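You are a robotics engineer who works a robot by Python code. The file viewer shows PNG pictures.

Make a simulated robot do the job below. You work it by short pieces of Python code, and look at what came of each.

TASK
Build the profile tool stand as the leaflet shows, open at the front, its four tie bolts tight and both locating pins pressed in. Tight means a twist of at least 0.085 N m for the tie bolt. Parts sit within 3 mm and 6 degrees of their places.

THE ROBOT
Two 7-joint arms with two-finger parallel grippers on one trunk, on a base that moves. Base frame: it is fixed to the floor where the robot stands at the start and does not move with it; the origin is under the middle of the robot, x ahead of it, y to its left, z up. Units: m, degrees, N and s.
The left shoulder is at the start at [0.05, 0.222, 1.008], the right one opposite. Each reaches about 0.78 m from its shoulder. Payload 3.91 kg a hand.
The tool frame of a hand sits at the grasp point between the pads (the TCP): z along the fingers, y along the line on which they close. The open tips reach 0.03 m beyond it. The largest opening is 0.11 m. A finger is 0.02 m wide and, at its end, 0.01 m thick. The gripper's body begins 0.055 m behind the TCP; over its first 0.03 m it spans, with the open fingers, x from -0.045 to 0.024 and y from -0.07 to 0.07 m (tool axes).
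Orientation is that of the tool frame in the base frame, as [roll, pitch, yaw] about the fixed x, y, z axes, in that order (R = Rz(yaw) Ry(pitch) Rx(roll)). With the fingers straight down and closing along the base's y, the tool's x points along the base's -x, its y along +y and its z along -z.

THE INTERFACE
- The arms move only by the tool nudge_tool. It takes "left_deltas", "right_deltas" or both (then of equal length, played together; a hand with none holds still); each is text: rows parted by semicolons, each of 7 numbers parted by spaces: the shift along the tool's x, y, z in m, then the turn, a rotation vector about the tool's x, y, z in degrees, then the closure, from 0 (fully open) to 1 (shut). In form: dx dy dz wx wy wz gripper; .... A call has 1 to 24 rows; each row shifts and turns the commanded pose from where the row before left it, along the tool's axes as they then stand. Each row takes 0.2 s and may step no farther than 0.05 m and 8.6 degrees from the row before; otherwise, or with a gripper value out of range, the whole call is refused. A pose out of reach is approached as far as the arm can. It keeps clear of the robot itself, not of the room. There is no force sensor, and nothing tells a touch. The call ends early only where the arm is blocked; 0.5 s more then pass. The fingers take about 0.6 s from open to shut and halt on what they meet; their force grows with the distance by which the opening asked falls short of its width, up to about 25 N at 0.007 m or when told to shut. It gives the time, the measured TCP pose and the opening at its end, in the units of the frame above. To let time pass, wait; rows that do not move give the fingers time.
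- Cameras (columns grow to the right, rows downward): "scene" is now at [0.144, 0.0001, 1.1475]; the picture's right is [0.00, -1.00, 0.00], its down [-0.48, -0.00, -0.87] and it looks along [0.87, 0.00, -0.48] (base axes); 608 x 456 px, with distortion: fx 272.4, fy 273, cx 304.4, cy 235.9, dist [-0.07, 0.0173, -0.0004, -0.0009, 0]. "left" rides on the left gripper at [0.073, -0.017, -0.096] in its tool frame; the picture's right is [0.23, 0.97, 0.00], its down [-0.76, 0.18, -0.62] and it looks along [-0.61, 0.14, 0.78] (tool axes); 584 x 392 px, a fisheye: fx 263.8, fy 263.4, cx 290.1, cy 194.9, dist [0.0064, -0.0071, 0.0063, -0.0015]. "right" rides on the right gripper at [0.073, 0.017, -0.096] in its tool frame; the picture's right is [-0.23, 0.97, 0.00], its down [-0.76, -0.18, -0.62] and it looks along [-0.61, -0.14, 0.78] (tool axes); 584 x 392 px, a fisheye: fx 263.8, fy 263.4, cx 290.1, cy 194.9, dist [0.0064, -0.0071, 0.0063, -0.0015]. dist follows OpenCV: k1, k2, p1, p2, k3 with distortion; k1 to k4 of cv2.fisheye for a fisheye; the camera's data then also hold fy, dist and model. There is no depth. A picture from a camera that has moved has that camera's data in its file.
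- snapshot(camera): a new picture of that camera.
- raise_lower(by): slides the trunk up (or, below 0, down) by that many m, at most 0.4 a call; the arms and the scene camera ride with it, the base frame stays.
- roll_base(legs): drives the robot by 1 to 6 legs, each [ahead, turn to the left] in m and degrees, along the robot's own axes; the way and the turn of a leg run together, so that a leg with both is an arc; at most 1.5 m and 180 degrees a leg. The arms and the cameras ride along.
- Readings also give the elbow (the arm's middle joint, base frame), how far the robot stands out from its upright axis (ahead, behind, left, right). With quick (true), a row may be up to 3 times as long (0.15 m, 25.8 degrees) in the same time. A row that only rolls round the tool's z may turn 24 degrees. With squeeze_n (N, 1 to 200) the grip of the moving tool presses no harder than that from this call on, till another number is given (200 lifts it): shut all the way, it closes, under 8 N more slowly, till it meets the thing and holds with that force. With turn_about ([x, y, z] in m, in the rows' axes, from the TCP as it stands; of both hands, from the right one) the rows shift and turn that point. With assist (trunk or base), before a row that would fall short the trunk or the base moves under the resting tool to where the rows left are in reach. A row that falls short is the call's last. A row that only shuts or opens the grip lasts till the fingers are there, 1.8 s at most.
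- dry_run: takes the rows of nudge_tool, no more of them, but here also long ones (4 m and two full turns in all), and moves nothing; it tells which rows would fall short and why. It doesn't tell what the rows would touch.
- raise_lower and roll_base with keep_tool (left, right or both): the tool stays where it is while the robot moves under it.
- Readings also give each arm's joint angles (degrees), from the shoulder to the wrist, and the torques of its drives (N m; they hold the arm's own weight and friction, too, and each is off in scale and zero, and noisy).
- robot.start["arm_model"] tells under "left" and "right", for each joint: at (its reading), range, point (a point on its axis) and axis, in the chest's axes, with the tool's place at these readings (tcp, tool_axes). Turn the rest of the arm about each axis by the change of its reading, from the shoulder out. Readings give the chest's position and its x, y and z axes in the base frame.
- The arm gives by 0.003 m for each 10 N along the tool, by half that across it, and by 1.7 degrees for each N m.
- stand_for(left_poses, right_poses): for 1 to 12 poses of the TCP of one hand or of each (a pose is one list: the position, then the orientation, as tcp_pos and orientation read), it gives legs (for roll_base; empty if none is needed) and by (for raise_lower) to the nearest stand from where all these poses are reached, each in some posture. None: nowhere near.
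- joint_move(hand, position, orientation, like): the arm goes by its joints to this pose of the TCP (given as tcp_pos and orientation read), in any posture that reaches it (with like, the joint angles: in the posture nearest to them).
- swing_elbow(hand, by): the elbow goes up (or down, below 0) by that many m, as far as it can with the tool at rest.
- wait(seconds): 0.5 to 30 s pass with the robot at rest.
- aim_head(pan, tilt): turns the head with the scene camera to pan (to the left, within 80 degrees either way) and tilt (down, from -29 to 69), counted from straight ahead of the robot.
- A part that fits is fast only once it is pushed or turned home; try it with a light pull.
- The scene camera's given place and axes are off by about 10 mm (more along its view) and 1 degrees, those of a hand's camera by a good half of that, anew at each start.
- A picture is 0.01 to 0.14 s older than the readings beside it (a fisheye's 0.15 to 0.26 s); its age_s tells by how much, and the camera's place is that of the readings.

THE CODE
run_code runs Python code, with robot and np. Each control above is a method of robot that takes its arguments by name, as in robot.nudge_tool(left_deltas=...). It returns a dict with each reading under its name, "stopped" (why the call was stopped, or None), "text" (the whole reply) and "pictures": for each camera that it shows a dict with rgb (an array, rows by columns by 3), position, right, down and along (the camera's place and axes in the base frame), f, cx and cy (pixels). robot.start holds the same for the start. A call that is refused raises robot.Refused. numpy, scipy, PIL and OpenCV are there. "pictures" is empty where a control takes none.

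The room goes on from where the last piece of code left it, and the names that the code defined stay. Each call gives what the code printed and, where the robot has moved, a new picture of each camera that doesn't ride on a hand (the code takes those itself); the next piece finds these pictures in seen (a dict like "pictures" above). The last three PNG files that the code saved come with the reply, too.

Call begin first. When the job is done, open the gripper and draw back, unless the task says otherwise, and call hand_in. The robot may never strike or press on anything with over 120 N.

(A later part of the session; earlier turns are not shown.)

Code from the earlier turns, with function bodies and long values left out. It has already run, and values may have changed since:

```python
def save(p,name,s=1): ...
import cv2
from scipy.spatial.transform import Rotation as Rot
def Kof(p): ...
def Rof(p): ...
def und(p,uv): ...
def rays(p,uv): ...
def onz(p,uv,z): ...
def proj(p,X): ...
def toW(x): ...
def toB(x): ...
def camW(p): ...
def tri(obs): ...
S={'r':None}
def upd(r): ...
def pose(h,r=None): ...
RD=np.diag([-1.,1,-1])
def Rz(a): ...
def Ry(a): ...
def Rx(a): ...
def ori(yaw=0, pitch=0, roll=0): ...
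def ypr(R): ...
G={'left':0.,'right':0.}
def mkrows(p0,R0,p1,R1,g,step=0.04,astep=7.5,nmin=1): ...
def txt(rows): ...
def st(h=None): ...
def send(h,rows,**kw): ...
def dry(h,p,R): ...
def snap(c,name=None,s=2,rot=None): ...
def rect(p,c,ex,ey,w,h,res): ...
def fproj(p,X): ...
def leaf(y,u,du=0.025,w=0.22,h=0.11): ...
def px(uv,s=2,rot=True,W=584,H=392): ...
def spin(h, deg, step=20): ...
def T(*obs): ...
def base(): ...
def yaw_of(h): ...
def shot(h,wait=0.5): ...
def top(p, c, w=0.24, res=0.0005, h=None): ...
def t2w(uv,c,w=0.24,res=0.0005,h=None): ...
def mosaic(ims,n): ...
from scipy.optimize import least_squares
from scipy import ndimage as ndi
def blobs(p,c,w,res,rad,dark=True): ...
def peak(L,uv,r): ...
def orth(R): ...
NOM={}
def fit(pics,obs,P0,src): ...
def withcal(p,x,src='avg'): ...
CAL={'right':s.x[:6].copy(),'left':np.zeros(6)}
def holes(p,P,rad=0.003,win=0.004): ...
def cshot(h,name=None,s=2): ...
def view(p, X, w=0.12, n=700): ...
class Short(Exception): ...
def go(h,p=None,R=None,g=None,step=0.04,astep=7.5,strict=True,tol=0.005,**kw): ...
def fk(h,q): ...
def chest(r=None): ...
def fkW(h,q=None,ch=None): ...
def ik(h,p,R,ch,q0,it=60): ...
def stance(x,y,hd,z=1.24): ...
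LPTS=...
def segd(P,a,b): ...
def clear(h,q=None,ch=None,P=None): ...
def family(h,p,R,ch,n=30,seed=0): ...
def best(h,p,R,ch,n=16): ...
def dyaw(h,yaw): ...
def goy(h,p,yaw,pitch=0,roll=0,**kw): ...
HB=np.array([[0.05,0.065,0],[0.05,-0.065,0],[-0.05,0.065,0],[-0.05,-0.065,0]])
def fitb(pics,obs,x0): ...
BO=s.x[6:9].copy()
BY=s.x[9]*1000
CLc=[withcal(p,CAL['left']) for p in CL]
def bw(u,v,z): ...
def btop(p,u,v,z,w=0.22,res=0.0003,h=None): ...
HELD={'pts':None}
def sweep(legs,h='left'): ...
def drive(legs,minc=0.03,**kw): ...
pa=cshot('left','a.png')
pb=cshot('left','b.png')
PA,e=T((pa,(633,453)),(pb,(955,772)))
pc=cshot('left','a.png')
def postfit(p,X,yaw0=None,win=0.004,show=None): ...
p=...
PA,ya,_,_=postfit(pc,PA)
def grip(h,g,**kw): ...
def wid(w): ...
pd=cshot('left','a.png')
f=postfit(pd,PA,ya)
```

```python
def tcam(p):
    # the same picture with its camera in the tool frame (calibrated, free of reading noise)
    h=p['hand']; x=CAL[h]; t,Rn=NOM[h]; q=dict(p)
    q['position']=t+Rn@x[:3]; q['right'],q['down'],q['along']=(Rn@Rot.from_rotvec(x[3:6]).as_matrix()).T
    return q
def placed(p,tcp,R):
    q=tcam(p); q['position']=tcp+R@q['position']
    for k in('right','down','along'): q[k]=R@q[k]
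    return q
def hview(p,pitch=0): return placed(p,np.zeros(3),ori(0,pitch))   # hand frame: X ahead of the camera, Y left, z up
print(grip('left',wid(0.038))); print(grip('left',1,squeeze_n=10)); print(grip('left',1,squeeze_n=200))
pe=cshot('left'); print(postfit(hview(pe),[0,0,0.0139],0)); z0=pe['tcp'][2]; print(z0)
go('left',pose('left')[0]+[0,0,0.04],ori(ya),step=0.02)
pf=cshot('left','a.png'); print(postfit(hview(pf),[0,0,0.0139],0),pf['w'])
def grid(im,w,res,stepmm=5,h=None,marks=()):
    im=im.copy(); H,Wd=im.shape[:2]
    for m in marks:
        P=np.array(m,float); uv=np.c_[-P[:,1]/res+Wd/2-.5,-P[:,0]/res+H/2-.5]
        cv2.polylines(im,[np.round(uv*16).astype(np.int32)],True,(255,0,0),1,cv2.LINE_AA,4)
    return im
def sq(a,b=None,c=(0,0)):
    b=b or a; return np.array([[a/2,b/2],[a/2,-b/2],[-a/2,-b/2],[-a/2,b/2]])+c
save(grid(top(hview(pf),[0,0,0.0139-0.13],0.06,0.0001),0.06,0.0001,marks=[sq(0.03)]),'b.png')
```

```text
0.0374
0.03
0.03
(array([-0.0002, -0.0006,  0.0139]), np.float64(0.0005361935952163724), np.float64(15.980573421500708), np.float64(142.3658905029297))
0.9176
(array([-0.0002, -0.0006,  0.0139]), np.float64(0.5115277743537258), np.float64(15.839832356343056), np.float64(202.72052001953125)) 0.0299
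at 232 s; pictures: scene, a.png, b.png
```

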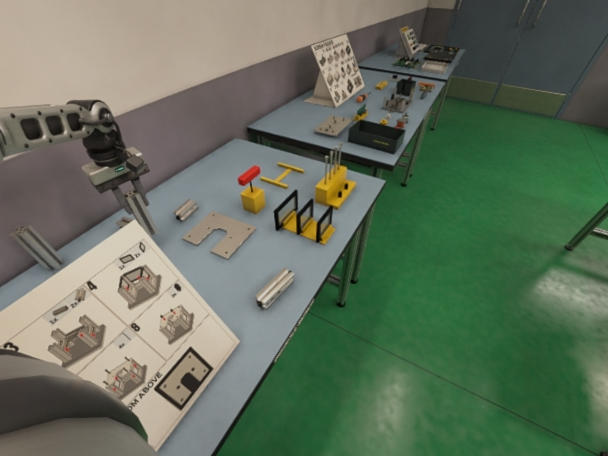

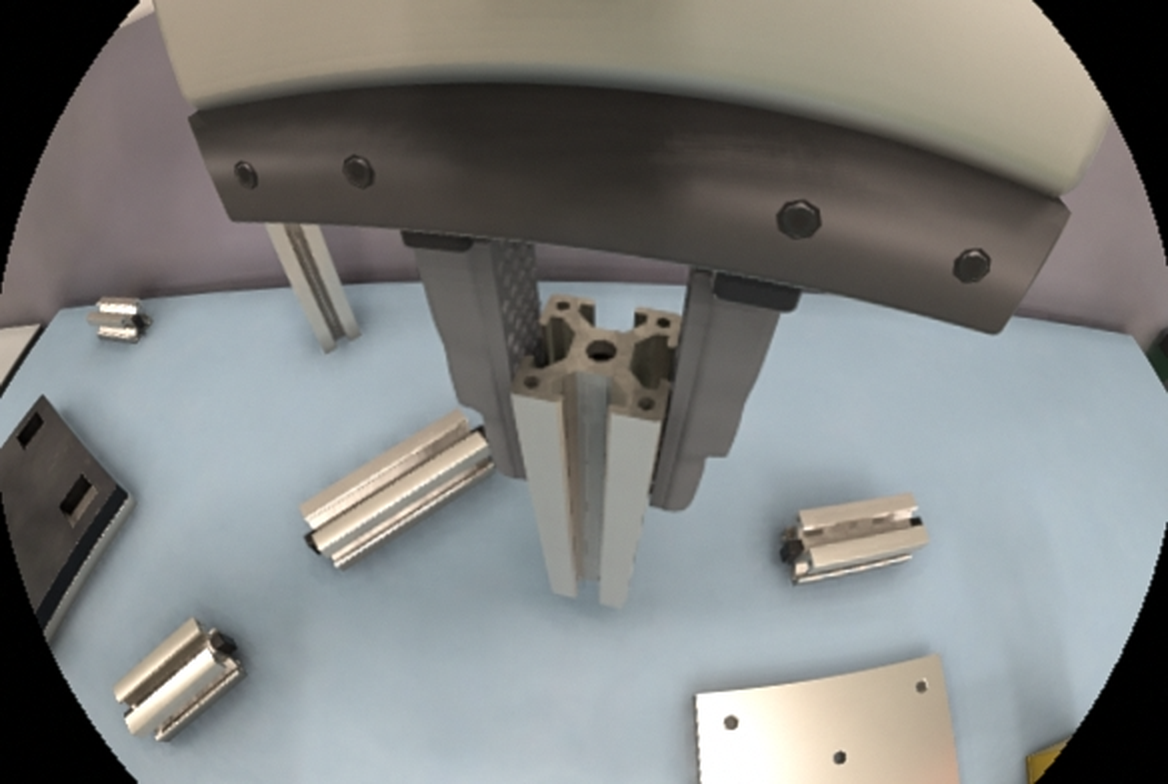

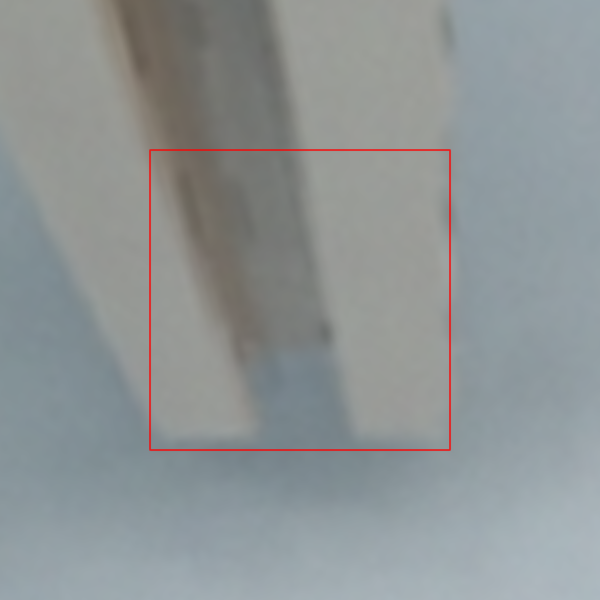

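```python
off=np.array([0.001,-0.0006,-0.116])
HELD['pts']=[np.array([0,0,0.116])]
go('left',[1.15,-0.17,1.02],ori(BY))
tgt=bw(0.05,0.065,0.826)
dry('left',tgt-Rz(BY)@off+[0,0,0.03],ori(BY))
go('left',[1.17,0.1,1.02],ori(BY)); st('left'); print(clear('left'))
go('left',tgt-Rz(BY)@off+[0,0,0.05],ori(BY)); st('left'); print(clear('left'))
go('left',tgt-Rz(BY)@off+[0,0,0.006],ori(BY),step=0.015)
p=cshot('left','a.png')
HW=np.array([bw(u,v,BO[2]) for u,v,_ in HB])
print((holes(p,HW,0.0025,0.003)-np.c_[HW,np.zeros(4)])*[1000,1000,1,1])
save(grid(btop(p,0.05,0.065,0.826,0.06,0.0001),0.06,0.0001,marks=[sq(0.031)]),'b.png'); st('left')
```

```text
left hand would fall short: row 1 (row 1: joint 7 at its end (1 is at the shoulder); short by 0.058 m and 0.0 degrees; another posture of the arm reaches the last pose; with assist the robot looks for a place from which the rows are in reach)
left [1.1689 0.0999 1.0193] ypr [-20.4  -0.3  -0.2] w 0.0299 q [83.3, 129.6, -95.3, 86.2, -84.7, 80.0, -154.2] elb [0.957 0.295 1.258]
[0.1117 0.1319 0.2057 0.2029 0.1476]
SHORT left [-0.0084 -0.0517  0.0087] 0.4 ['left hand out of reach, approached as far as the arm can: row 4 (row 4: joint 7 at its end (1 is at the shoulder); short by 0.021 m and 0.0 degrees)']
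left [1.1868 0.2208 1.0007] ypr [-20.3  -0.    0.4] w 0.0299 q [95.6, 140.2, -98.3, 76.9, -93.4, 84.4, -172.7] elb [0.924 0.334 1.22 ]
Traceback (most recent call last):
  File "code39", line 8, in <module>
    go('left',tgt-Rz(BY)@off+[0,0,0.05],ori(BY)); st('left'); print(clear('left'))
    ~~^^^^^^^^^^^^^^^^^^^^^^^^^^^^^^^^^^^^^^^^^^
  File "code27", line 12, in go
    if strict: st(h); raise Short()
                      ^^^^^^^^^^^^^
Short
at 236 s; pictures: scene
```

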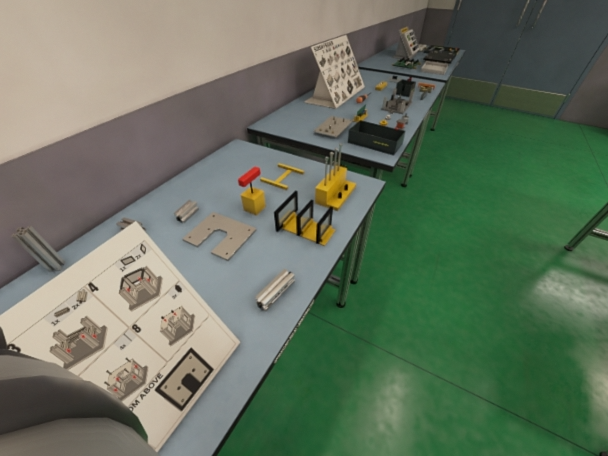

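```python
Y=BY+90
goy('left',[1.187,0.22,1.0],Y)
dry('left',tgt-Rz(Y)@off+[0,0,0.03],ori(Y))
go('left',tgt-Rz(Y)@off+[0,0,0.05],ori(Y)); st('left'); print(clear('left'))
go('left',tgt-Rz(Y)@off+[0,0,0.006],ori(Y),step=0.015)
p=cshot('left','a.png')
HW=np.array([bw(u,v,BO[2]) for u,v,_ in HB])
print((holes(p,HW,0.0025,0.003)-np.c_[HW,np.zeros(4)])*[1000,1000,1,1])
save(grid(btop(p,0.05,0.065,0.826,0.06,0.0001),0.06,0.0001,marks=[sq(0.031)]),'b.png'); st('left')
```

```text
every row is in reach
left [1.1957 0.2719 0.9937] ypr [69.8 -0.  -0.1] w 0.0299 q [96.0, 141.7, -98.6, 68.6, -92.7, 83.8, -92.4] elb [0.918 0.338 1.218]
[0.0743 0.0856 0.228  0.1943 0.2375]
code22:12: RuntimeWarning: invalid value encountered in scalar divide
  dx=0.5*(L[j,i-1]-L[j,i+1])/(L[j,i-1]-2*L[j,i]+L[j,i+1]); dy=0.5*(L[j-1,i]-L[j+1,i])/(L[j-1,i]-2*L[j,i]+L[j+1,i])
[[  0.6996  -1.2152   0.      24.1925]
 [     nan      nan   0.       0.    ]
 [  1.3309  -0.6649   0.     114.3661]
 [  1.6795  -0.1015   0.      98.1494]]
left [1.1955 0.2696 0.9452] ypr [69.3 -0.   0.1] w 0.0299 q [101.0, 141.2, -105.1, 66.4, -94.7, 79.2, -93.5] elb [0.918 0.334 1.193]
at 242 s; pictures: scene, a.png, b.png
```

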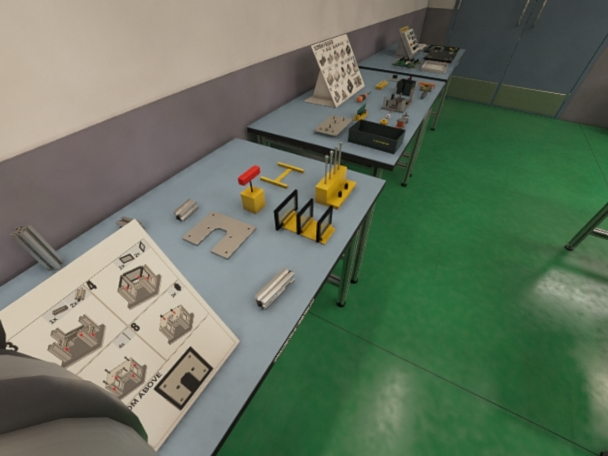

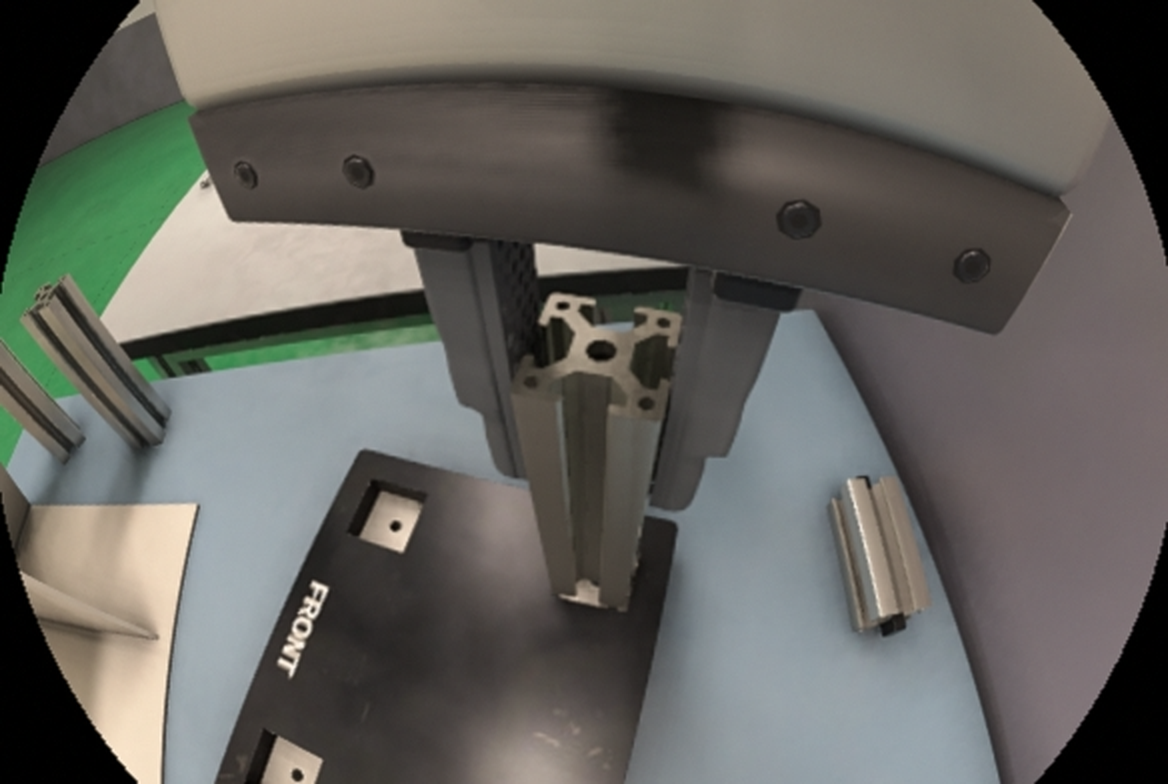

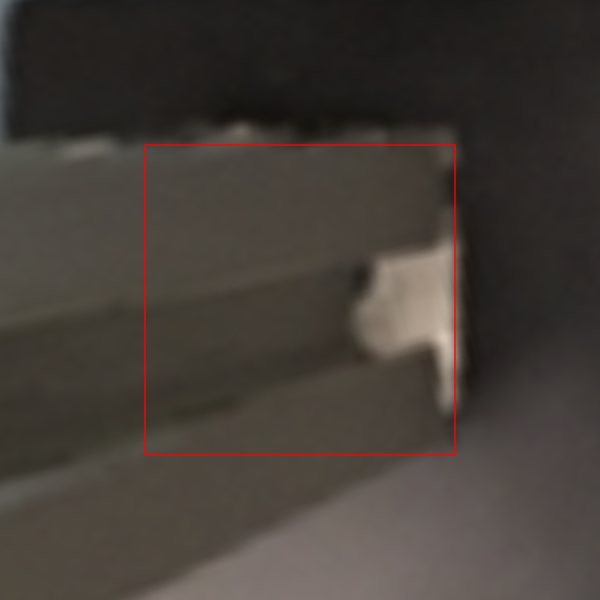

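```python
def box(c,R,half): return (np.array(c,float),np.array(R,float),np.array(half,float))
def hidden(o,P,boxes,pad=0.0012):
    m=np.zeros(len(P),bool)
    for c,R,hf in boxes:
        a=(o-c)@R; d=(P-c)@R-a; d=np.where(np.abs(d)<1e-9,1e-9,d)
        t1=(-hf-pad-a)/d; t2=(hf+pad-a)/d
        lo=np.minimum(t1,t2).max(1); hi=np.maximum(t1,t2).min(1)
        m|=(lo<hi)&(lo<1-0.0035/np.linalg.norm(d,axis=1))&(hi>0)
    return m
def handboxes(p):
    t,R,w=p['tcp'],p['R'],p['w']
    B=[box(t+R@[0,s*(w/2+0.008),-0.015],R,[0.0115,0.009,0.046]) for s in(1,-1)]
    B.append(box(t+R@[-0.01,0,-0.075],R,[0.034,0.07,0.02]))
    return B
def samples(segs,step=0.0015):
    P=[];D=[];I=[]
    for i,(a,b) in enumerate(segs):
        a=np.array(a,float);b=np.array(b,float);L=np.linalg.norm(b-a);n=max(2,int(L/step))
        P+=list(a+np.outer((np.arange(n)+.5)/n,b-a)); D+=[(b-a)/L]*n; I+=[i]*n
    return np.array(P),np.array(D),np.array(I)
def edges(p,P,D,rng=3.0,thr=5):
    uv=fproj(p,P); t=fproj(p,P+D*0.0005)-uv; t/=np.linalg.norm(t,axis=1)[:,None]; n=np.c_[-t[:,1],t[:,0]]
    s=np.arange(-rng-0.5,rng+0.51,0.25); im=cv2.GaussianBlur(p['rgb'].astype(np.float32),(0,0),0.5)
    pr=0
    for k in(-0.7,0,0.7):
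        Q=(uv+k*t)[:,None,:]+s[None,:,None]*n[:,None,:]
        pr=pr+cv2.remap(im,Q[...,0].astype(np.float32),Q[...,1].astype(np.float32),cv2.INTER_CUBIC)/3
    g=np.linalg.norm(pr[:,4:]-pr[:,:-4],axis=2)/np.sqrt(3); sm=s[2:-2]
    j=np.argmax(g*np.exp(-0.25*(sm/rng)**2),1); ok=(j>0)&(j<len(sm)-1); j=np.clip(j,1,len(sm)-2); r=np.arange(len(j))
    den=g[r,j-1]-2*g[r,j]+g[r,j+1]; den=np.where(np.abs(den)<1e-6,-1e-6,den)
    d=sm[j]+0.25*np.clip(0.5*(g[r,j-1]-g[r,j+1])/den,-1,1)
    ok&=(g[r,j]>thr)&(uv[:,0]>5)&(uv[:,0]<578)&(uv[:,1]>4)&(uv[:,1]<387)&(np.hypot(uv[:,0]-290,uv[:,1]-195)<285)
    return uv+d[:,None]*n,n,ok,g[r,j]
def moved(p,x,c):
    # camera turned by x[3:] about its own centre, shifted by x[:3]
    q=dict(p); R=Rot.from_rotvec(x[3:6]).as_matrix(); q['position']=p['position']+x[:3]
    for k in('right','down','along'): q[k]=R@p[k]
    if 'tcp' in p:
        Rc=Rof(q)@Rof(tcam(p)).T; q['R']=Rc; q['tcp']=q['position']-Rc@tcam(p)['position']
    return q
def campose(p,segs,dots=(),boxes=(),rngs=(3.5,2,1.5),sp=0.001,sr=0.15,draw=None,verbose=True,dotrad=0.0025):
    P,D,I=samples(segs); q=moved(p,np.zeros(6),None); x=np.zeros(6)
    for rng in rngs:
        B=list(boxes(q) if callable(boxes) else boxes)+handboxes(q)
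        uv,n,ok,g=edges(q,P,D,rng); ok&=~hidden(q['position'],P,B)
        w=np.minimum(g/15,1)*0.6
        dd=[]
        for X in dots:
            u=fproj(q,X)[0]
            if hidden(q['position'],np.array([X]),B,0.003)[0] or not(8<u[0]<575 and 8<u[1]<384): continue
            hh=holes(q,[X],dotrad,rng*0.0007)[0]
            if hh[3]>10 and np.isfinite(hh[0]): dd.append((X,fproj(q,hh[:3])[0]))
        def f(x):
            c=moved(p,x,None); r=[(((fproj(c,P[ok])-uv[ok])*n[ok]).sum(1))*w[ok]]
            r+=[(fproj(c,X)[0]-u)*2.5 for X,u in dd]
            return np.concatenate(r+[x[:3]/sp*0.5,np.degrees(x[3:])/sr*0.5])
        s=least_squares(f,x,loss='cauchy',f_scale=0.5,x_scale=0.001); x=s.x; q=moved(p,x,None)
    res=((fproj(q,P)-uv)*n).sum(1)
    if verbose: print('campose n',ok.sum(),'dots',len(dd),'med px %.2f'%np.median(np.abs(res[ok])),'dx',np.round(x[:3]*1000,2),'dr',np.round(np.degrees(x[3:]),2))
    q['res']=[(i,int((ok&(I==i)).sum()),round(float(np.median(res[ok&(I==i)])),2)) for i in range(len(segs)) if (ok&(I==i)).sum()>2]
    if draw:
        im=cv2.resize(p['rgb'],None,fx=2,fy=2,interpolation=cv2.INTER_CUBIC)
        for u,o in zip(fproj(q,P),ok):
            if np.isfinite(u).all() and abs(u).max()<2000: cv2.circle(im,tuple(np.round(u*2+.5).astype(int)),1,(0,255,0) if o else (255,0,0),-1)
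        save(im[::-1,::-1].copy(),draw)
    return q
def rectsegs(u,v,a,b,z,m=0.003):
    return [(bw(u+s*a/2,v-b/2+m,z),bw(u+s*a/2,v+b/2-m,z)) for s in(1,-1)]+[(bw(u-a/2+m,v+s*b/2,z),bw(u+a/2-m,v+s*b/2,z)) for s in(1,-1)]
def basesegs(cam,A=0.16,Bv=0.19,z=0.826,pk=0.031,free=(0,1,2,3)):
    c=Rz(BY).T@(cam-np.r_[BO[:2],0]); S_=[]
    for s_,sg,(ax,lim) in zip(rectsegs(0,0,A,Bv,z,0.006),(1,-1,1,-1),((0,A/2),(0,A/2),(1,Bv/2),(1,Bv/2))):
        if sg*c[ax]<lim: S_.append(s_)
    for j in free:
        u,v,_=HB[j]
        for s_,sg,ax in zip(rectsegs(u,v,pk,pk,z),(1,-1,1,-1),(0,0,1,1)):
            if sg*(c[ax]-(u,v)[ax])>pk/2+0.003: S_.append(s_)   # rims that hide their wall
    return S_
for k in (2,5,9,14,13):
    q=campose(CLc[k],basesegs(CLc[k]['position']),HW,draw='a.png'); print(q['res'])
```

```text
campose n 507 dots 4 med px 0.12 dx [0.01 1.13 0.27] dr [-0.3   0.02 -0.01]
[(0, 113, -0.03), (1, 93, -0.02), (2, 98, 0.01), (3, 77, -0.04), (4, 15, 0.06), (5, 15, -0.05), (6, 16, 0.16), (7, 16, -0.02), (8, 16, -0.15), (9, 16, -0.25), (10, 16, -0.21), (11, 16, 0.19)]
campose n 500 dots 4 med px 0.11 dx [-0.3   0.52  0.56] dr [-0.1  -0.01 -0.02]
[(0, 118, -0.01), (1, 101, 0.05), (2, 91, 0.0), (3, 64, 0.04), (4, 15, -0.2), (5, 16, -0.06), (6, 16, 0.03), (7, 15, 0.18), (8, 16, -0.13), (9, 16, -0.21), (10, 16, -0.2), (11, 16, -0.05)]
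campose n 415 dots 4 med px 0.13 dx [ 0.08 -0.71 -0.28] dr [ 0.04 -0.04 -0.01]
[(0, 118, -0.03), (1, 80, -0.0), (2, 91, -0.03), (3, 15, -0.03), (4, 16, -0.08), (5, 16, -0.23), (6, 16, 0.38), (7, 15, -0.06), (8, 16, -0.03), (9, 16, 0.02), (10, 16, 0.01)]
campose n 440 dots 4 med px 0.08 dx [-0.54 -0.23  0.81] dr [0.09 0.07 0.05]
[(0, 118, -0.01), (1, 70, -0.11), (2, 65, 0.06), (3, 92, -0.01), (4, 16, 0.1), (5, 16, 0.1), (6, 15, -0.03), (7, 16, 0.06), (8, 16, 0.0), (9, 16, 0.06)]
campose n 491 dots 4 med px 0.11 dx [ 0.32 -0.96  1.05] dr [ 0.2  -0.02 -0.02]
[(0, 118, -0.02), (1, 105, -0.05), (2, 74, -0.07), (3, 98, 0.0), (4, 16, 0.16), (5, 16, 0.03), (6, 16, -0.05), (7, 16, 0.17), (8, 16, 0.28), (9, 16, 0.09)]
at 242 s; pictures: a.png
```

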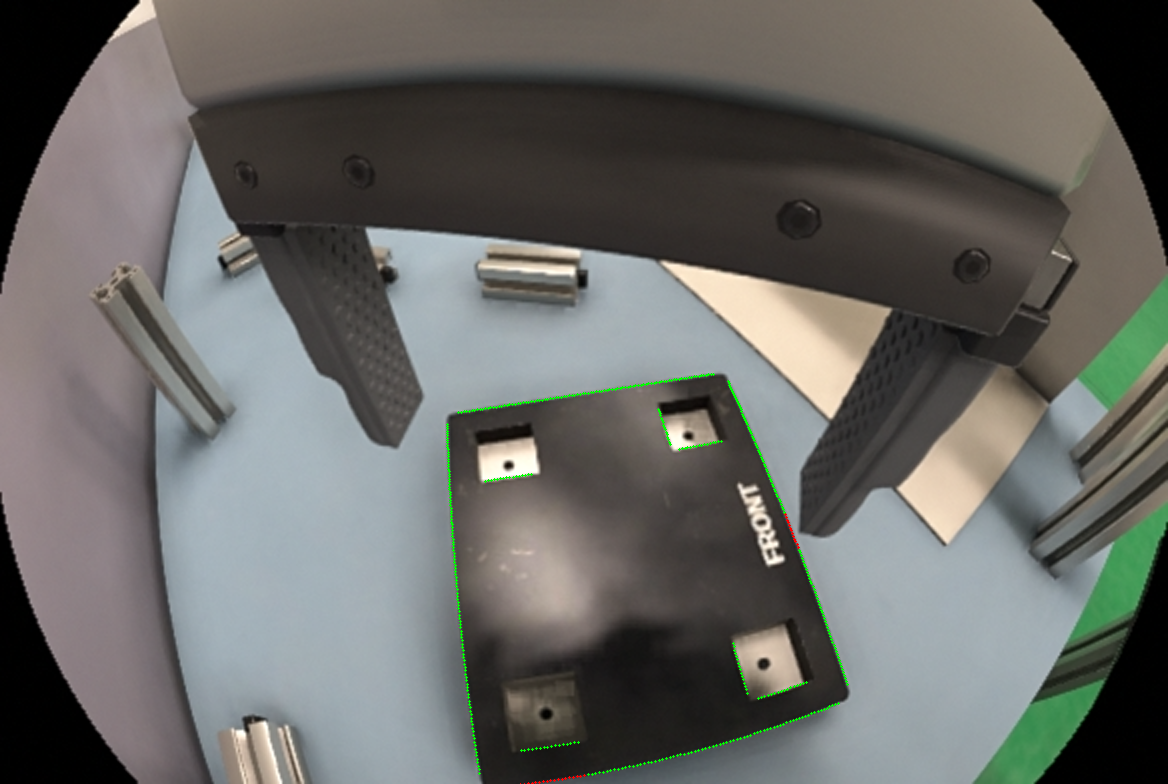

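```python
def wb(X): return (np.array(X)-np.r_[BO[:2],0])@Rz(BY)
POSTS=[]   # filled pockets
EXTRA=[]   # further boxes that hide the base
def postbox(j): return box(bw(*HB[j][:2],0.877),Rz(BY),[0.015,0.015,0.065])
def locate(held=None,draw=None,verbose=True,p=None):
    p=p or cshot('left')
    def bx(q):
        B=[postbox(j) for j in POSTS]+list(EXTRA)
        if held is not None: B.append(box(q['tcp']+q['R']@held[0],q['R']@held[1],held[2]))
        return B
    free=[j for j in range(4) if j not in POSTS]
    return campose(p,basesegs(p['position'],free=free),HW[free],bx,draw=draw,verbose=verbose)
def h2t(v,pitch=0): return ori(0,pitch).T@np.array(v,float)
heldpost=box(h2t(off+[0,0,0.065]),RD.T,[0.015,0.015,0.065])
q=locate(heldpost,'a.png',p=p); print(q['res'])
foot=wb(q['tcp']+q['R']@h2t(off)); print((foot-[0.05,0.065,0.826])*1000, ypr(q['R']))
```

```text
campose n 267 dots 1 med px 0.06 dx [-1.37  0.31  0.33] dr [ 0.01  0.06 -0.09]
[(0, 69, 0.0), (1, 113, -0.01), (2, 35, 0.01), (6, 15, -0.1), (7, 16, -0.06), (8, 3, -0.06), (9, 16, 0.08)]
[-0.3197 -0.9248  4.6861] [69.2236  0.0655  0.1358]
at 242 s; pictures: a.png
```

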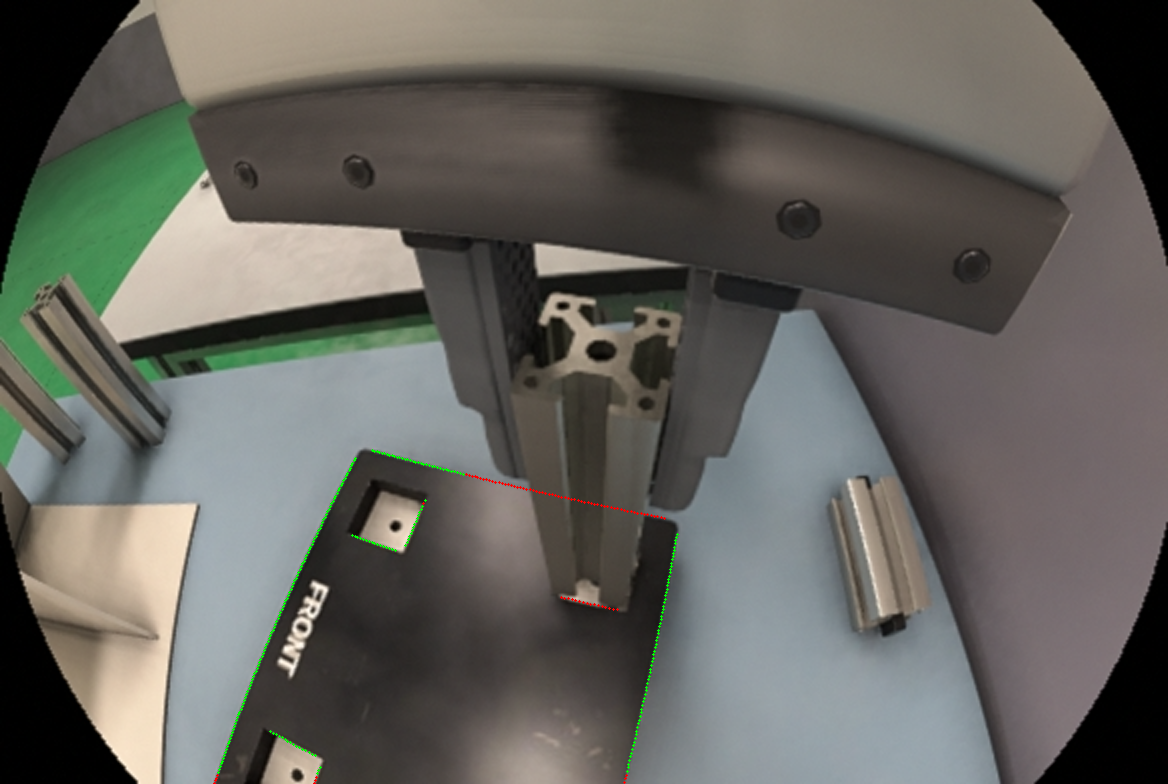

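```python
def rel(d,dR=None,h='left',step=0.01,about=None,**kw):
    # d in the bench frame; dR (bench frame) turns about the TCP or about the point 'about' (tool frame)
    p0,R0=pose(h); R1=R0 if dR is None else dR@R0; p1=p0+np.array(d,float)
    if about is not None: p1=p1+(R0-R1)@about
    return send(h,mkrows(p0,R0,p1,R1,G[h],step,4),**kw)
def relb(d,*a,**k): return rel(Rz(BY)@(np.array(d,float)/1000),*a,**k)
def servo(pt,tgtb,Rt,held,tol=0.35,n=6,gain=0.9,atol=0.45,verbose=False):
    # bring the tool-frame point pt to tgtb (base-plate frame) and the tool to Rt
    for i in range(n+1):
        q=locate(held,verbose=verbose); e=(wb(q['tcp']+q['R']@pt)-tgtb)*1000
        dR=Rt@q['R'].T; ang=np.degrees(Rot.from_matrix(dR).as_rotvec())
        print('  err',np.round(e,2),'ang',np.round(ang,2))
        if (np.abs(e[:2]).max()<tol and abs(e[2])<1.0 and np.abs(ang).max()<atol) or i==n: break
        relb(-e*gain,dR if np.abs(ang).max()>atol*0.7 else None,about=pt)
    return q,e
pt=h2t(off)
q,e=servo(pt,np.array([0.05,0.065,0.828]),ori(Y),heldpost)
relb([0,0,-5],step=0.003)
q=locate(heldpost); print((wb(q['tcp']+q['R']@pt)-[0.05,0.065,0.826])*1000,S['r']['left_joint torques'])
```

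```text
err [-0.3  -0.93  2.73] ang [-0.12 -0.11  0.39]
  err [-0.46  0.63  0.29] ang [ 0.   -0.09 -0.2 ]
  err [-0.44  0.74 -0.04] ang [-0.01 -0.08 -0.2 ]
  err [-0.09 -1.   -0.45] ang [-0.06 -0.07 -0.15]
  err [-0.17  0.67  0.63] ang [-0.03 -0.11 -0.18]
  err [-0.47  0.06  0.03] ang [-0.04 -0.06 -0.19]
  err [-0.32 -0.08  0.09] ang [-0.05 -0.05 -0.17]
campose n 271 dots 1 med px 0.05 dx [-0.37  0.18  0.24] dr [-0.    0.03 -0.06]
[ 0.3652 -0.6256 -2.2675] [-5.73, -2.54, 6.93, 1.12, 0.14, 0.16, 0.02]
at 249 s; pictures: scene
```

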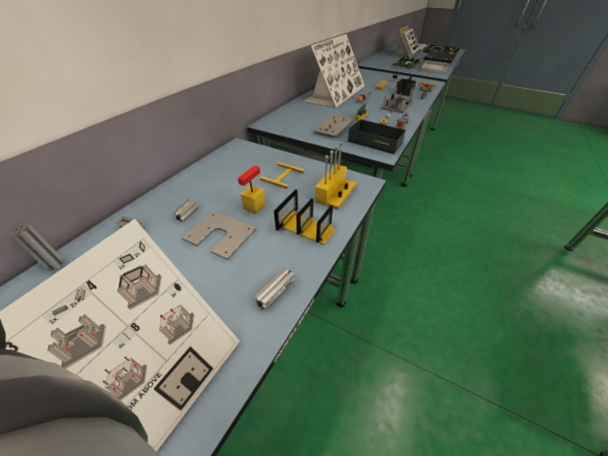

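```python
def chk(tg,held,pt,top_=None,pitch=0):
    q=locate(held,verbose=False); e=(wb(q['tcp']+q['R']@pt)-tg)*1000
    s_='' if top_ is None else str(np.round(postfit(hview(q,pitch),top_,0)[0]*1000,2))
    print('pos',np.round(e,2),'ypr',np.round(ypr(q['R']),2),'in hand',s_,'tq',S['r']['left_joint torques']); return q,e
tg=np.array([0.05,0.065,0.812])
for d in (5,4):
    relb([0,0,-d],step=0.003); q,e=chk(tg,heldpost,pt,[0,0,0.0139])
relb([0,0,-(e[2]+1.5)],step=0.003); q,e=chk(tg,heldpost,pt,[0,0,0.0139])
save(q['rgb'][::-1,::-1].copy(),'a.png',2)
```

```text
pos [ 0.37 -0.21  5.73] ypr [69.72 -0.01  0.05] in hand [-0.1 -0.5 13.9] tq [-5.56, -4.14, 7.37, 0.85, 0.07, 0.05, 0.04]
pos [ 0.43 -0.29  2.41] ypr [69.71  0.05  0.11] in hand [-0.1 -0.5 13.9] tq [-5.47, -3.68, 7.17, 1.3, 0.14, -0.15, 0.03]
pos [ 0.35 -0.17  1.18] ypr [69.71 -0.06  0.01] in hand [-0.1 -0.5 13.9] tq [-3.88, -3.1, 4.54, 0.76, 0.19, -0.06, 0.09]
at 253 s; pictures: scene, a.png
```

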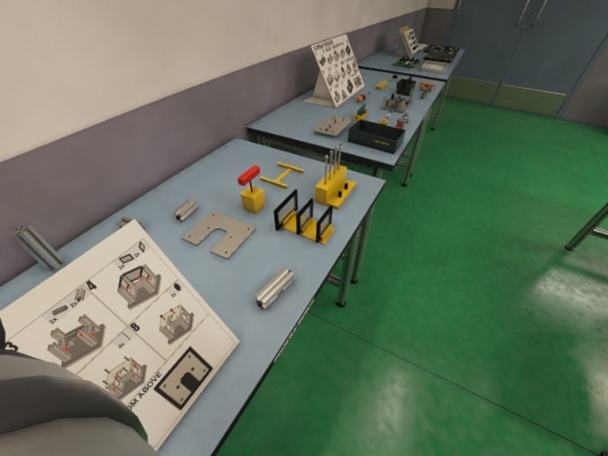

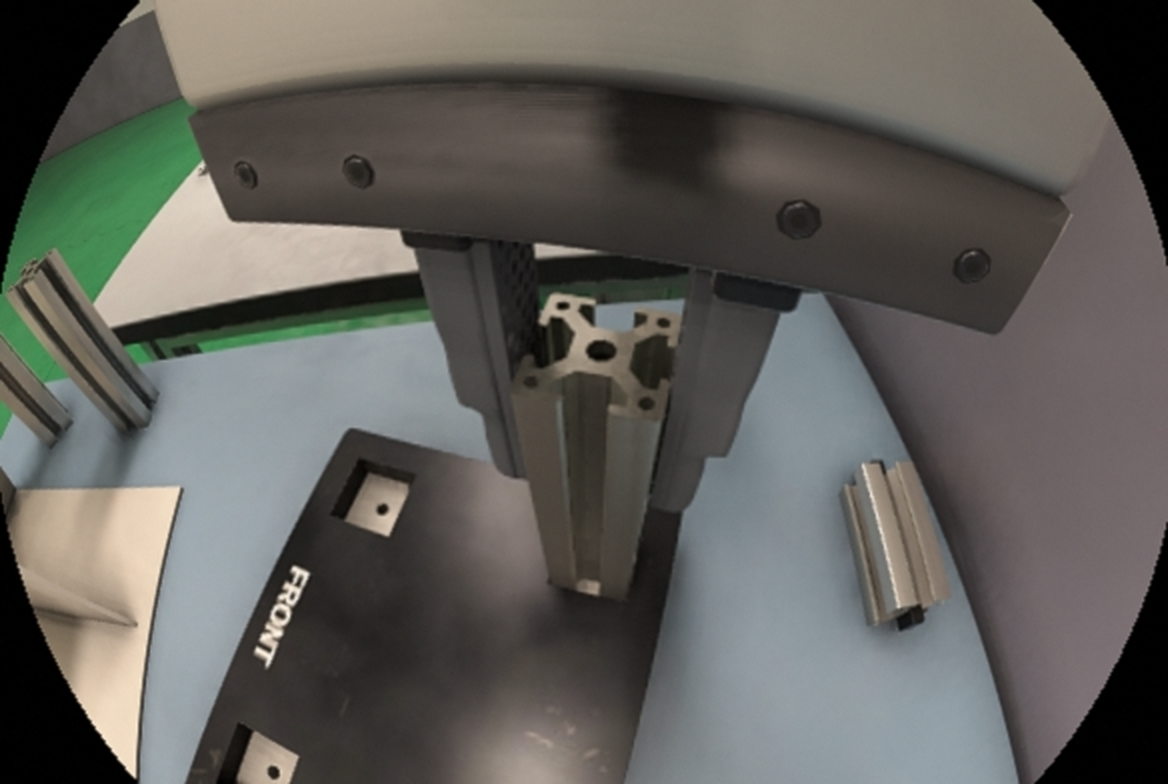

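```python
def tq(h='left',n=1):
    out=[]
    for i in range(n): out.append(upd(robot.wait(seconds=0.5))[h+'_joint torques'])
    return np.mean(out,0)
def force(t1,t0,h='left'):
    t,R,pts,ax=fkW(h); Jv=np.cross(ax,t-pts); w=np.array([1/.4,1/.4,1/.35,1/.2,1/.08,1/.08,1/.05])
    return -np.linalg.lstsq(Jv*w[:,None],(np.array(t1)-t0)*w,rcond=None)[0]   # force on the hand
print(force(S['r']['left_joint torques'],[-5.52,-3.9,7.27,1.07,0.1,-0.05,0.03]))
print([tq() for i in range(3)])
relb([0,0,1.0]); print(grip('left',wid(0.045))); HELD['pts']=None
rel([0,0,0.07],step=0.02); POSTS.append(0)
q=locate(); f=postfit(q,bw(0.05,0.065,0.9434),BY); print(wb(f[0]),f[1]-BY,f[2])
go('left',[1.2,0.1,1.02],ori(50,0))
go('left',[1.25,-0.03,1.0],ori(20,15)); st('left'); print(clear('left'))
p=cshot('left','a.png'); print(postfit(p,[1.3184,-0.001,0.9314]))
```

```text
[ 0.0007  0.2648 10.3828]
[array([-4.52, -3.18,  4.5 ,  1.19,  0.15, -0.08, -0.02]), array([-4.62, -2.86,  4.38,  0.92,  0.16, -0.1 ,  0.03]), array([-4.56, -2.7 ,  4.33,  0.77,  0.21, -0.13,  0.02])]
0.0448
campose n 292 dots 1 med px 0.07 dx [-0.46  0.04  0.36] dr [ 0.    0.02 -0.02]
[0.0502 0.0644 0.9434] 0.5074478461958272 15.79175560339942
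left [ 1.2491 -0.0311  0.9994] ypr [19.8 14.9 -0.2] w 0.0448 q [91.2, 102.1, -102.9, 63.7, -99.6, 74.9, -105.4] elb [1.011 0.163 1.233]
[0.0927 0.128  0.2488 0.2627 0.2093]
(array([ 1.3197, -0.0003,  0.9314]), np.float64(39.935438596528186), np.float64(15.861702715944773), np.float64(105.6784439086914))
at 261 s; pictures: scene, a.png
```

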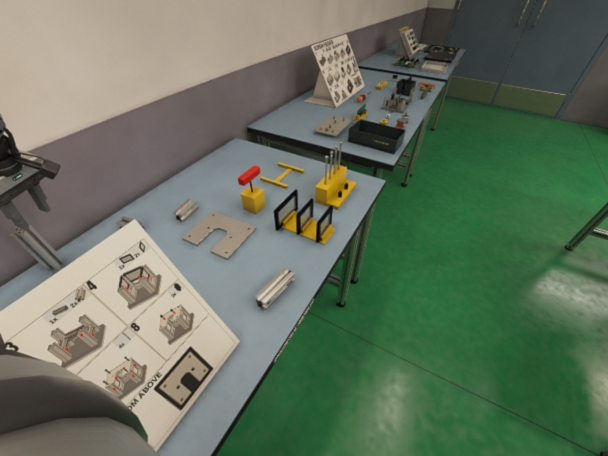

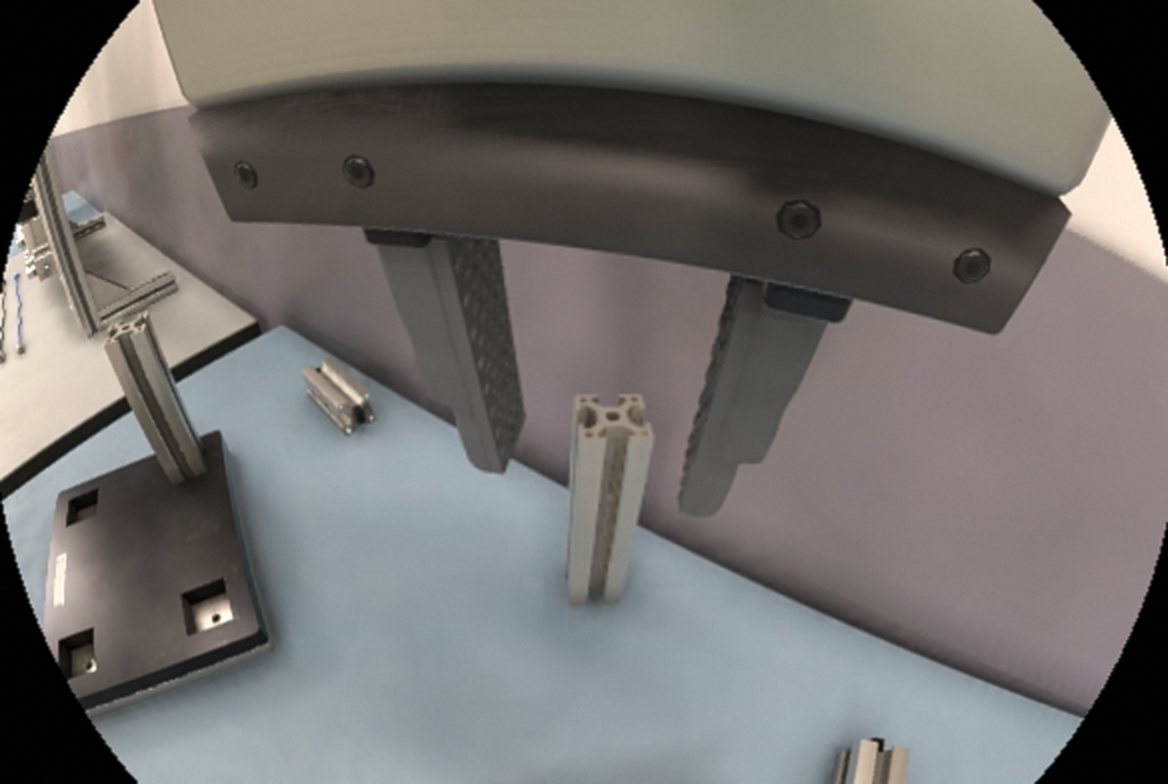

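```python
PB=np.array([1.3197,-0.0003,0.9314])
go('left',[1.2,0.05,1.03],ori(30,15))
drive([[0.15,0]])
dry('left',PB-[0,0,0.015],ori(40,25))
go('left',PB+Rz(40)@[-0.02,0,0.05],ori(40,25),g=wid(0.06)); st('left'); print(clear('left'))
p=cshot('left','a.png'); f=postfit(p,PB,40); print(f)
```

```text
base [  0.4875   0.0256 -90.2   ] sweep clearance 0.090
every row is in reach
left [ 1.3032 -0.015   0.9813] ypr [40.2 25.  -0. ] w 0.0598 q [91.3, 112.7, -109.0, 56.6, -106.1, 69.3, -98.8] elb [0.995 0.07  1.226]
[0.0846 0.1137 0.2792 0.2915 0.2788]
(array([ 1.3204, -0.001 ,  0.9314]), np.float64(39.936381138036765), np.float64(15.861908912851266), np.float64(131.2266845703125))
at 265 s; pictures: scene, a.png
```

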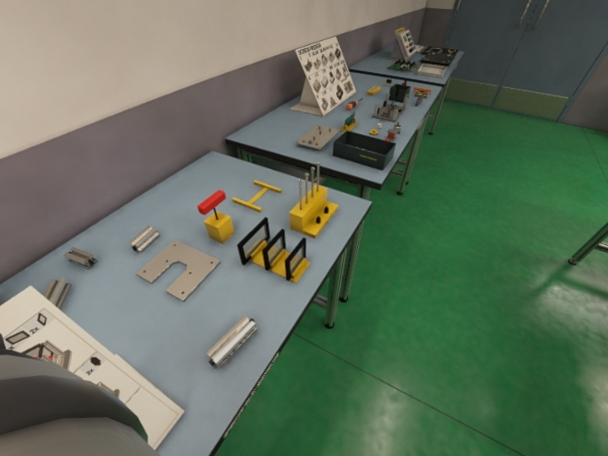

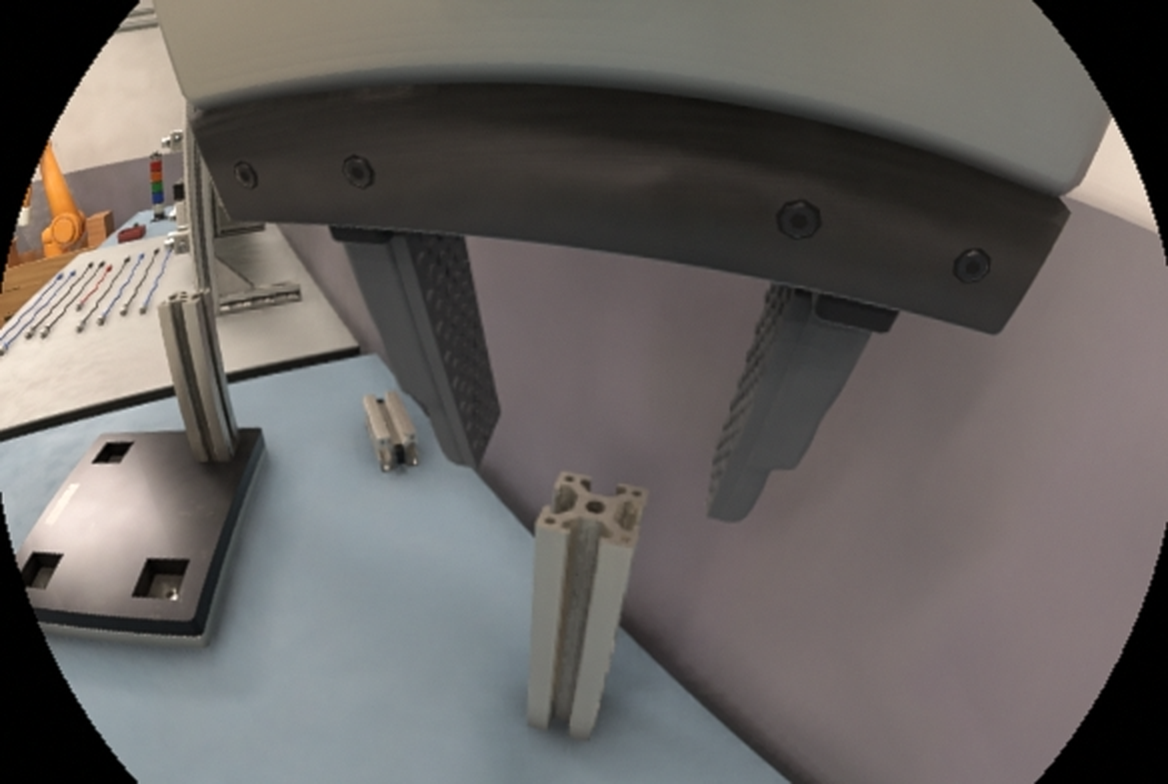

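```python
PB=(f[0]+PB)/2
go('left',PB+Rz(40)@[-0.005,0,-0.015],ori(40,25),step=0.02)
p=cshot('left'); 
def close(w0,h='left',n1=8):
    grip(h,wid(w0)); a=grip(h,1,squeeze_n=n1); b=grip(h,1,squeeze_n=200); return a,b
print(p['tcp'],p['R'].T@(PB-p['tcp']))
print(close(0.038))
pe=cshot('left'); zg=np.mean([pe['tcp'][2],p['tcp'][2],fkW('left')[0][2]-0.001]); print(zg, ypr(pe['R']))
rel([0,0,0.04],step=0.02)
pf=cshot('left','a.png'); print(postfit(hview(pf,25),[0.005,0,0.9314-zg],0),pf['w'])
save(np.hstack([grid(top(hview(pf,25),[0.005,0,z-zg],0.06,0.0001),0.06,0.0001,marks=[sq(0.03)]) for z in (0.80,0.9314)]),'b.png')
```

```text
[ 1.3164 -0.003   0.917 ] [-0.0101 -0.0006 -0.0112]
(0.03, 0.03)
0.9166737134372488 [39.8 25.  -0.1]
(array([ 0.0011, -0.0009,  0.0147]), np.float64(0.5255620381463667), np.float64(15.415551934017913), np.float64(124.9166030883789)) 0.0299
at 271 s; pictures: scene, a.png, b.png
```

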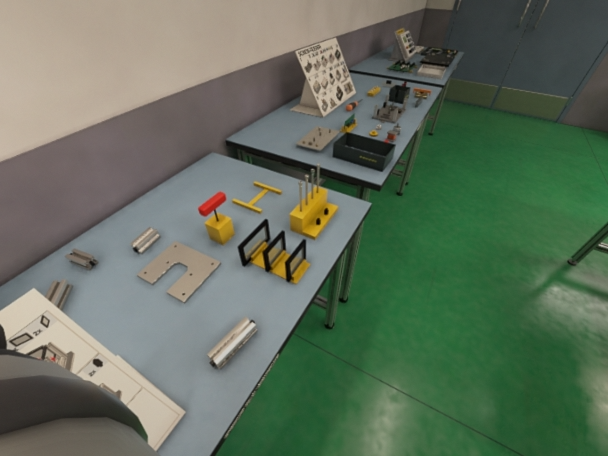

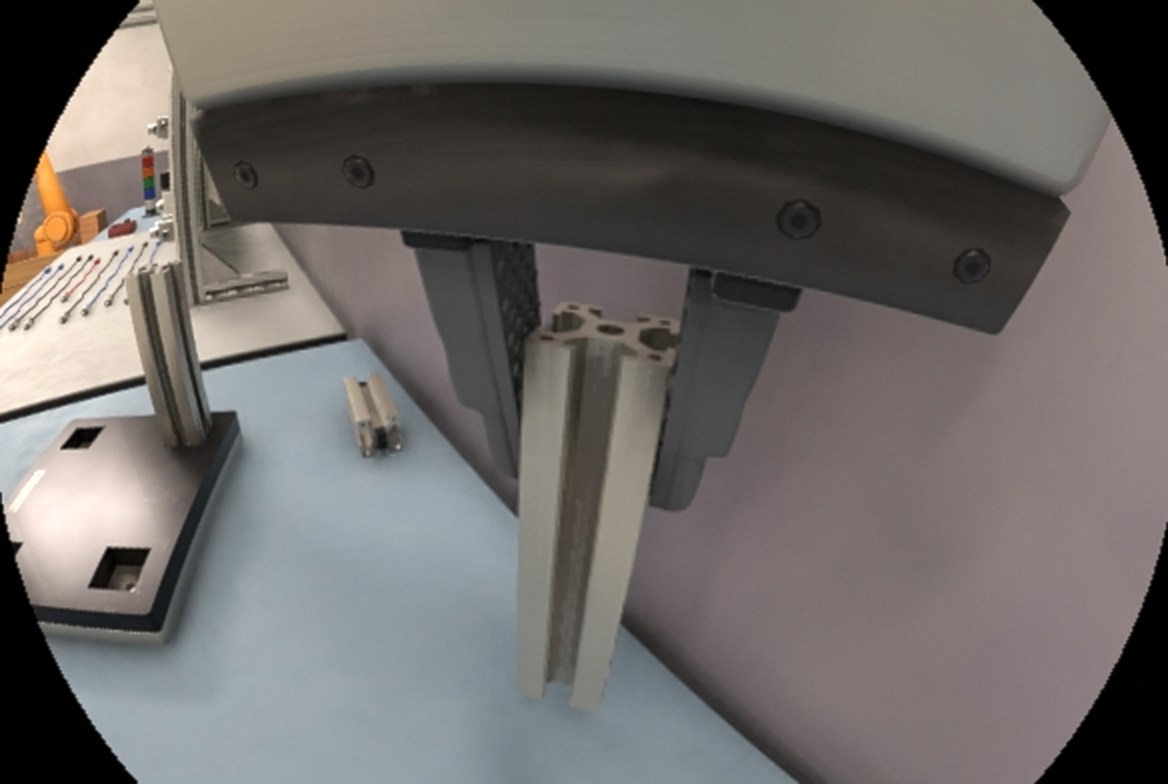

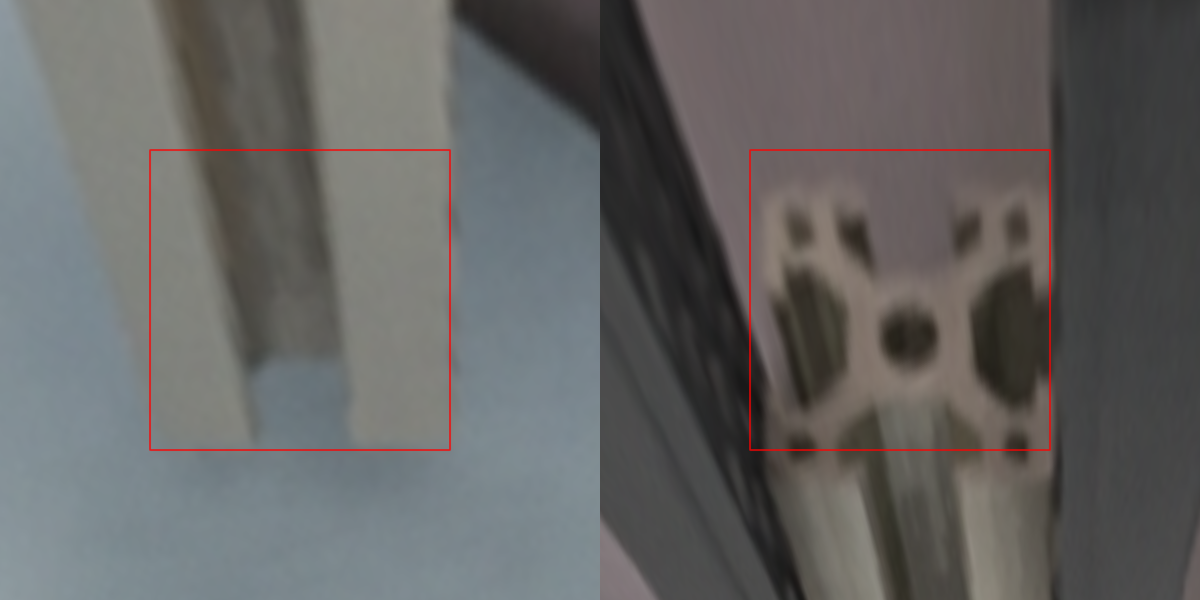

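```python
off=np.array([0.0056,-0.0004,-0.1167]); pit=25; Y=BY+90
pt=h2t(off,pit); HELD['pts']=[pt]
heldpost=box(h2t(off+[0,0,0.065],pit),ori(0,pit).T,[0.015,0.015,0.065])
go('left',[1.2,-0.06,1.02],ori(Y,pit))
drive([[-0.15,0]])
tgt=bw(0.05,-0.065,0.826)
go('left',tgt-Rz(Y)@off+[0,0,0.05],ori(Y,pit)); st('left'); print(clear('left'))
go('left',tgt-Rz(Y)@off+[0,0,0.007],ori(Y,pit),step=0.015)
q=locate(heldpost,'a.png')
q,e=servo(pt,np.array([0.05,-0.065,0.828]),ori(Y,pit),heldpost,n=8)
t0=tq(n=2)
relb([0,0,-5],step=0.003)
tg=np.array([0.05,-0.065,0.812]); q,e=chk(tg,heldpost,pt); print(force(tq(n=2),t0))
```

```text
base [  0.491    0.1762 -90.2   ] sweep clearance 0.093
left [1.1499 0.145  0.9923] ypr [69.7 25.1  0.1] w 0.0299 q [87.2, 129.5, -103.2, 97.6, -109.8, 90.7, -49.4] elb [0.958 0.295 1.24 ]
[0.0961 0.1104 0.1621 0.1357 0.1766]
campose n 247 dots 1 med px 0.12 dx [-0.28 -0.04  0.49] dr [-0.01  0.14  0.02]
  err [-0.52 -1.26  3.98] ang [0.07 0.04 0.13]
  err [ 0.29 -0.3   1.37] ang [0.09 0.13 0.18]
  err [-0.5   0.51 -0.02] ang [0.11 0.12 0.16]
  err [ 0.44 -0.05  0.17] ang [0.08 0.09 0.17]
  err [0.38 0.07 0.21] ang [0.08 0.13 0.17]
  err [-0.97  0.02 -0.18] ang [0.03 0.15 0.18]
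  err [-0.12 -0.49  0.48] ang [0.06 0.11 0.17]
  err [0.59 0.32 0.14] ang [0.09 0.11 0.16]
  err [0.6  0.34 0.22] ang [0.1  0.13 0.15]
pos [-0.05  0.15 11.03] ypr [69.49 24.98 -0.11] in hand  tq [-2.33, 0.67, 7.38, 0.27, -0.1, 0.1, 0.07]
[0.0394 0.2998 0.0882]
at 289 s; pictures: scene, a.png
```

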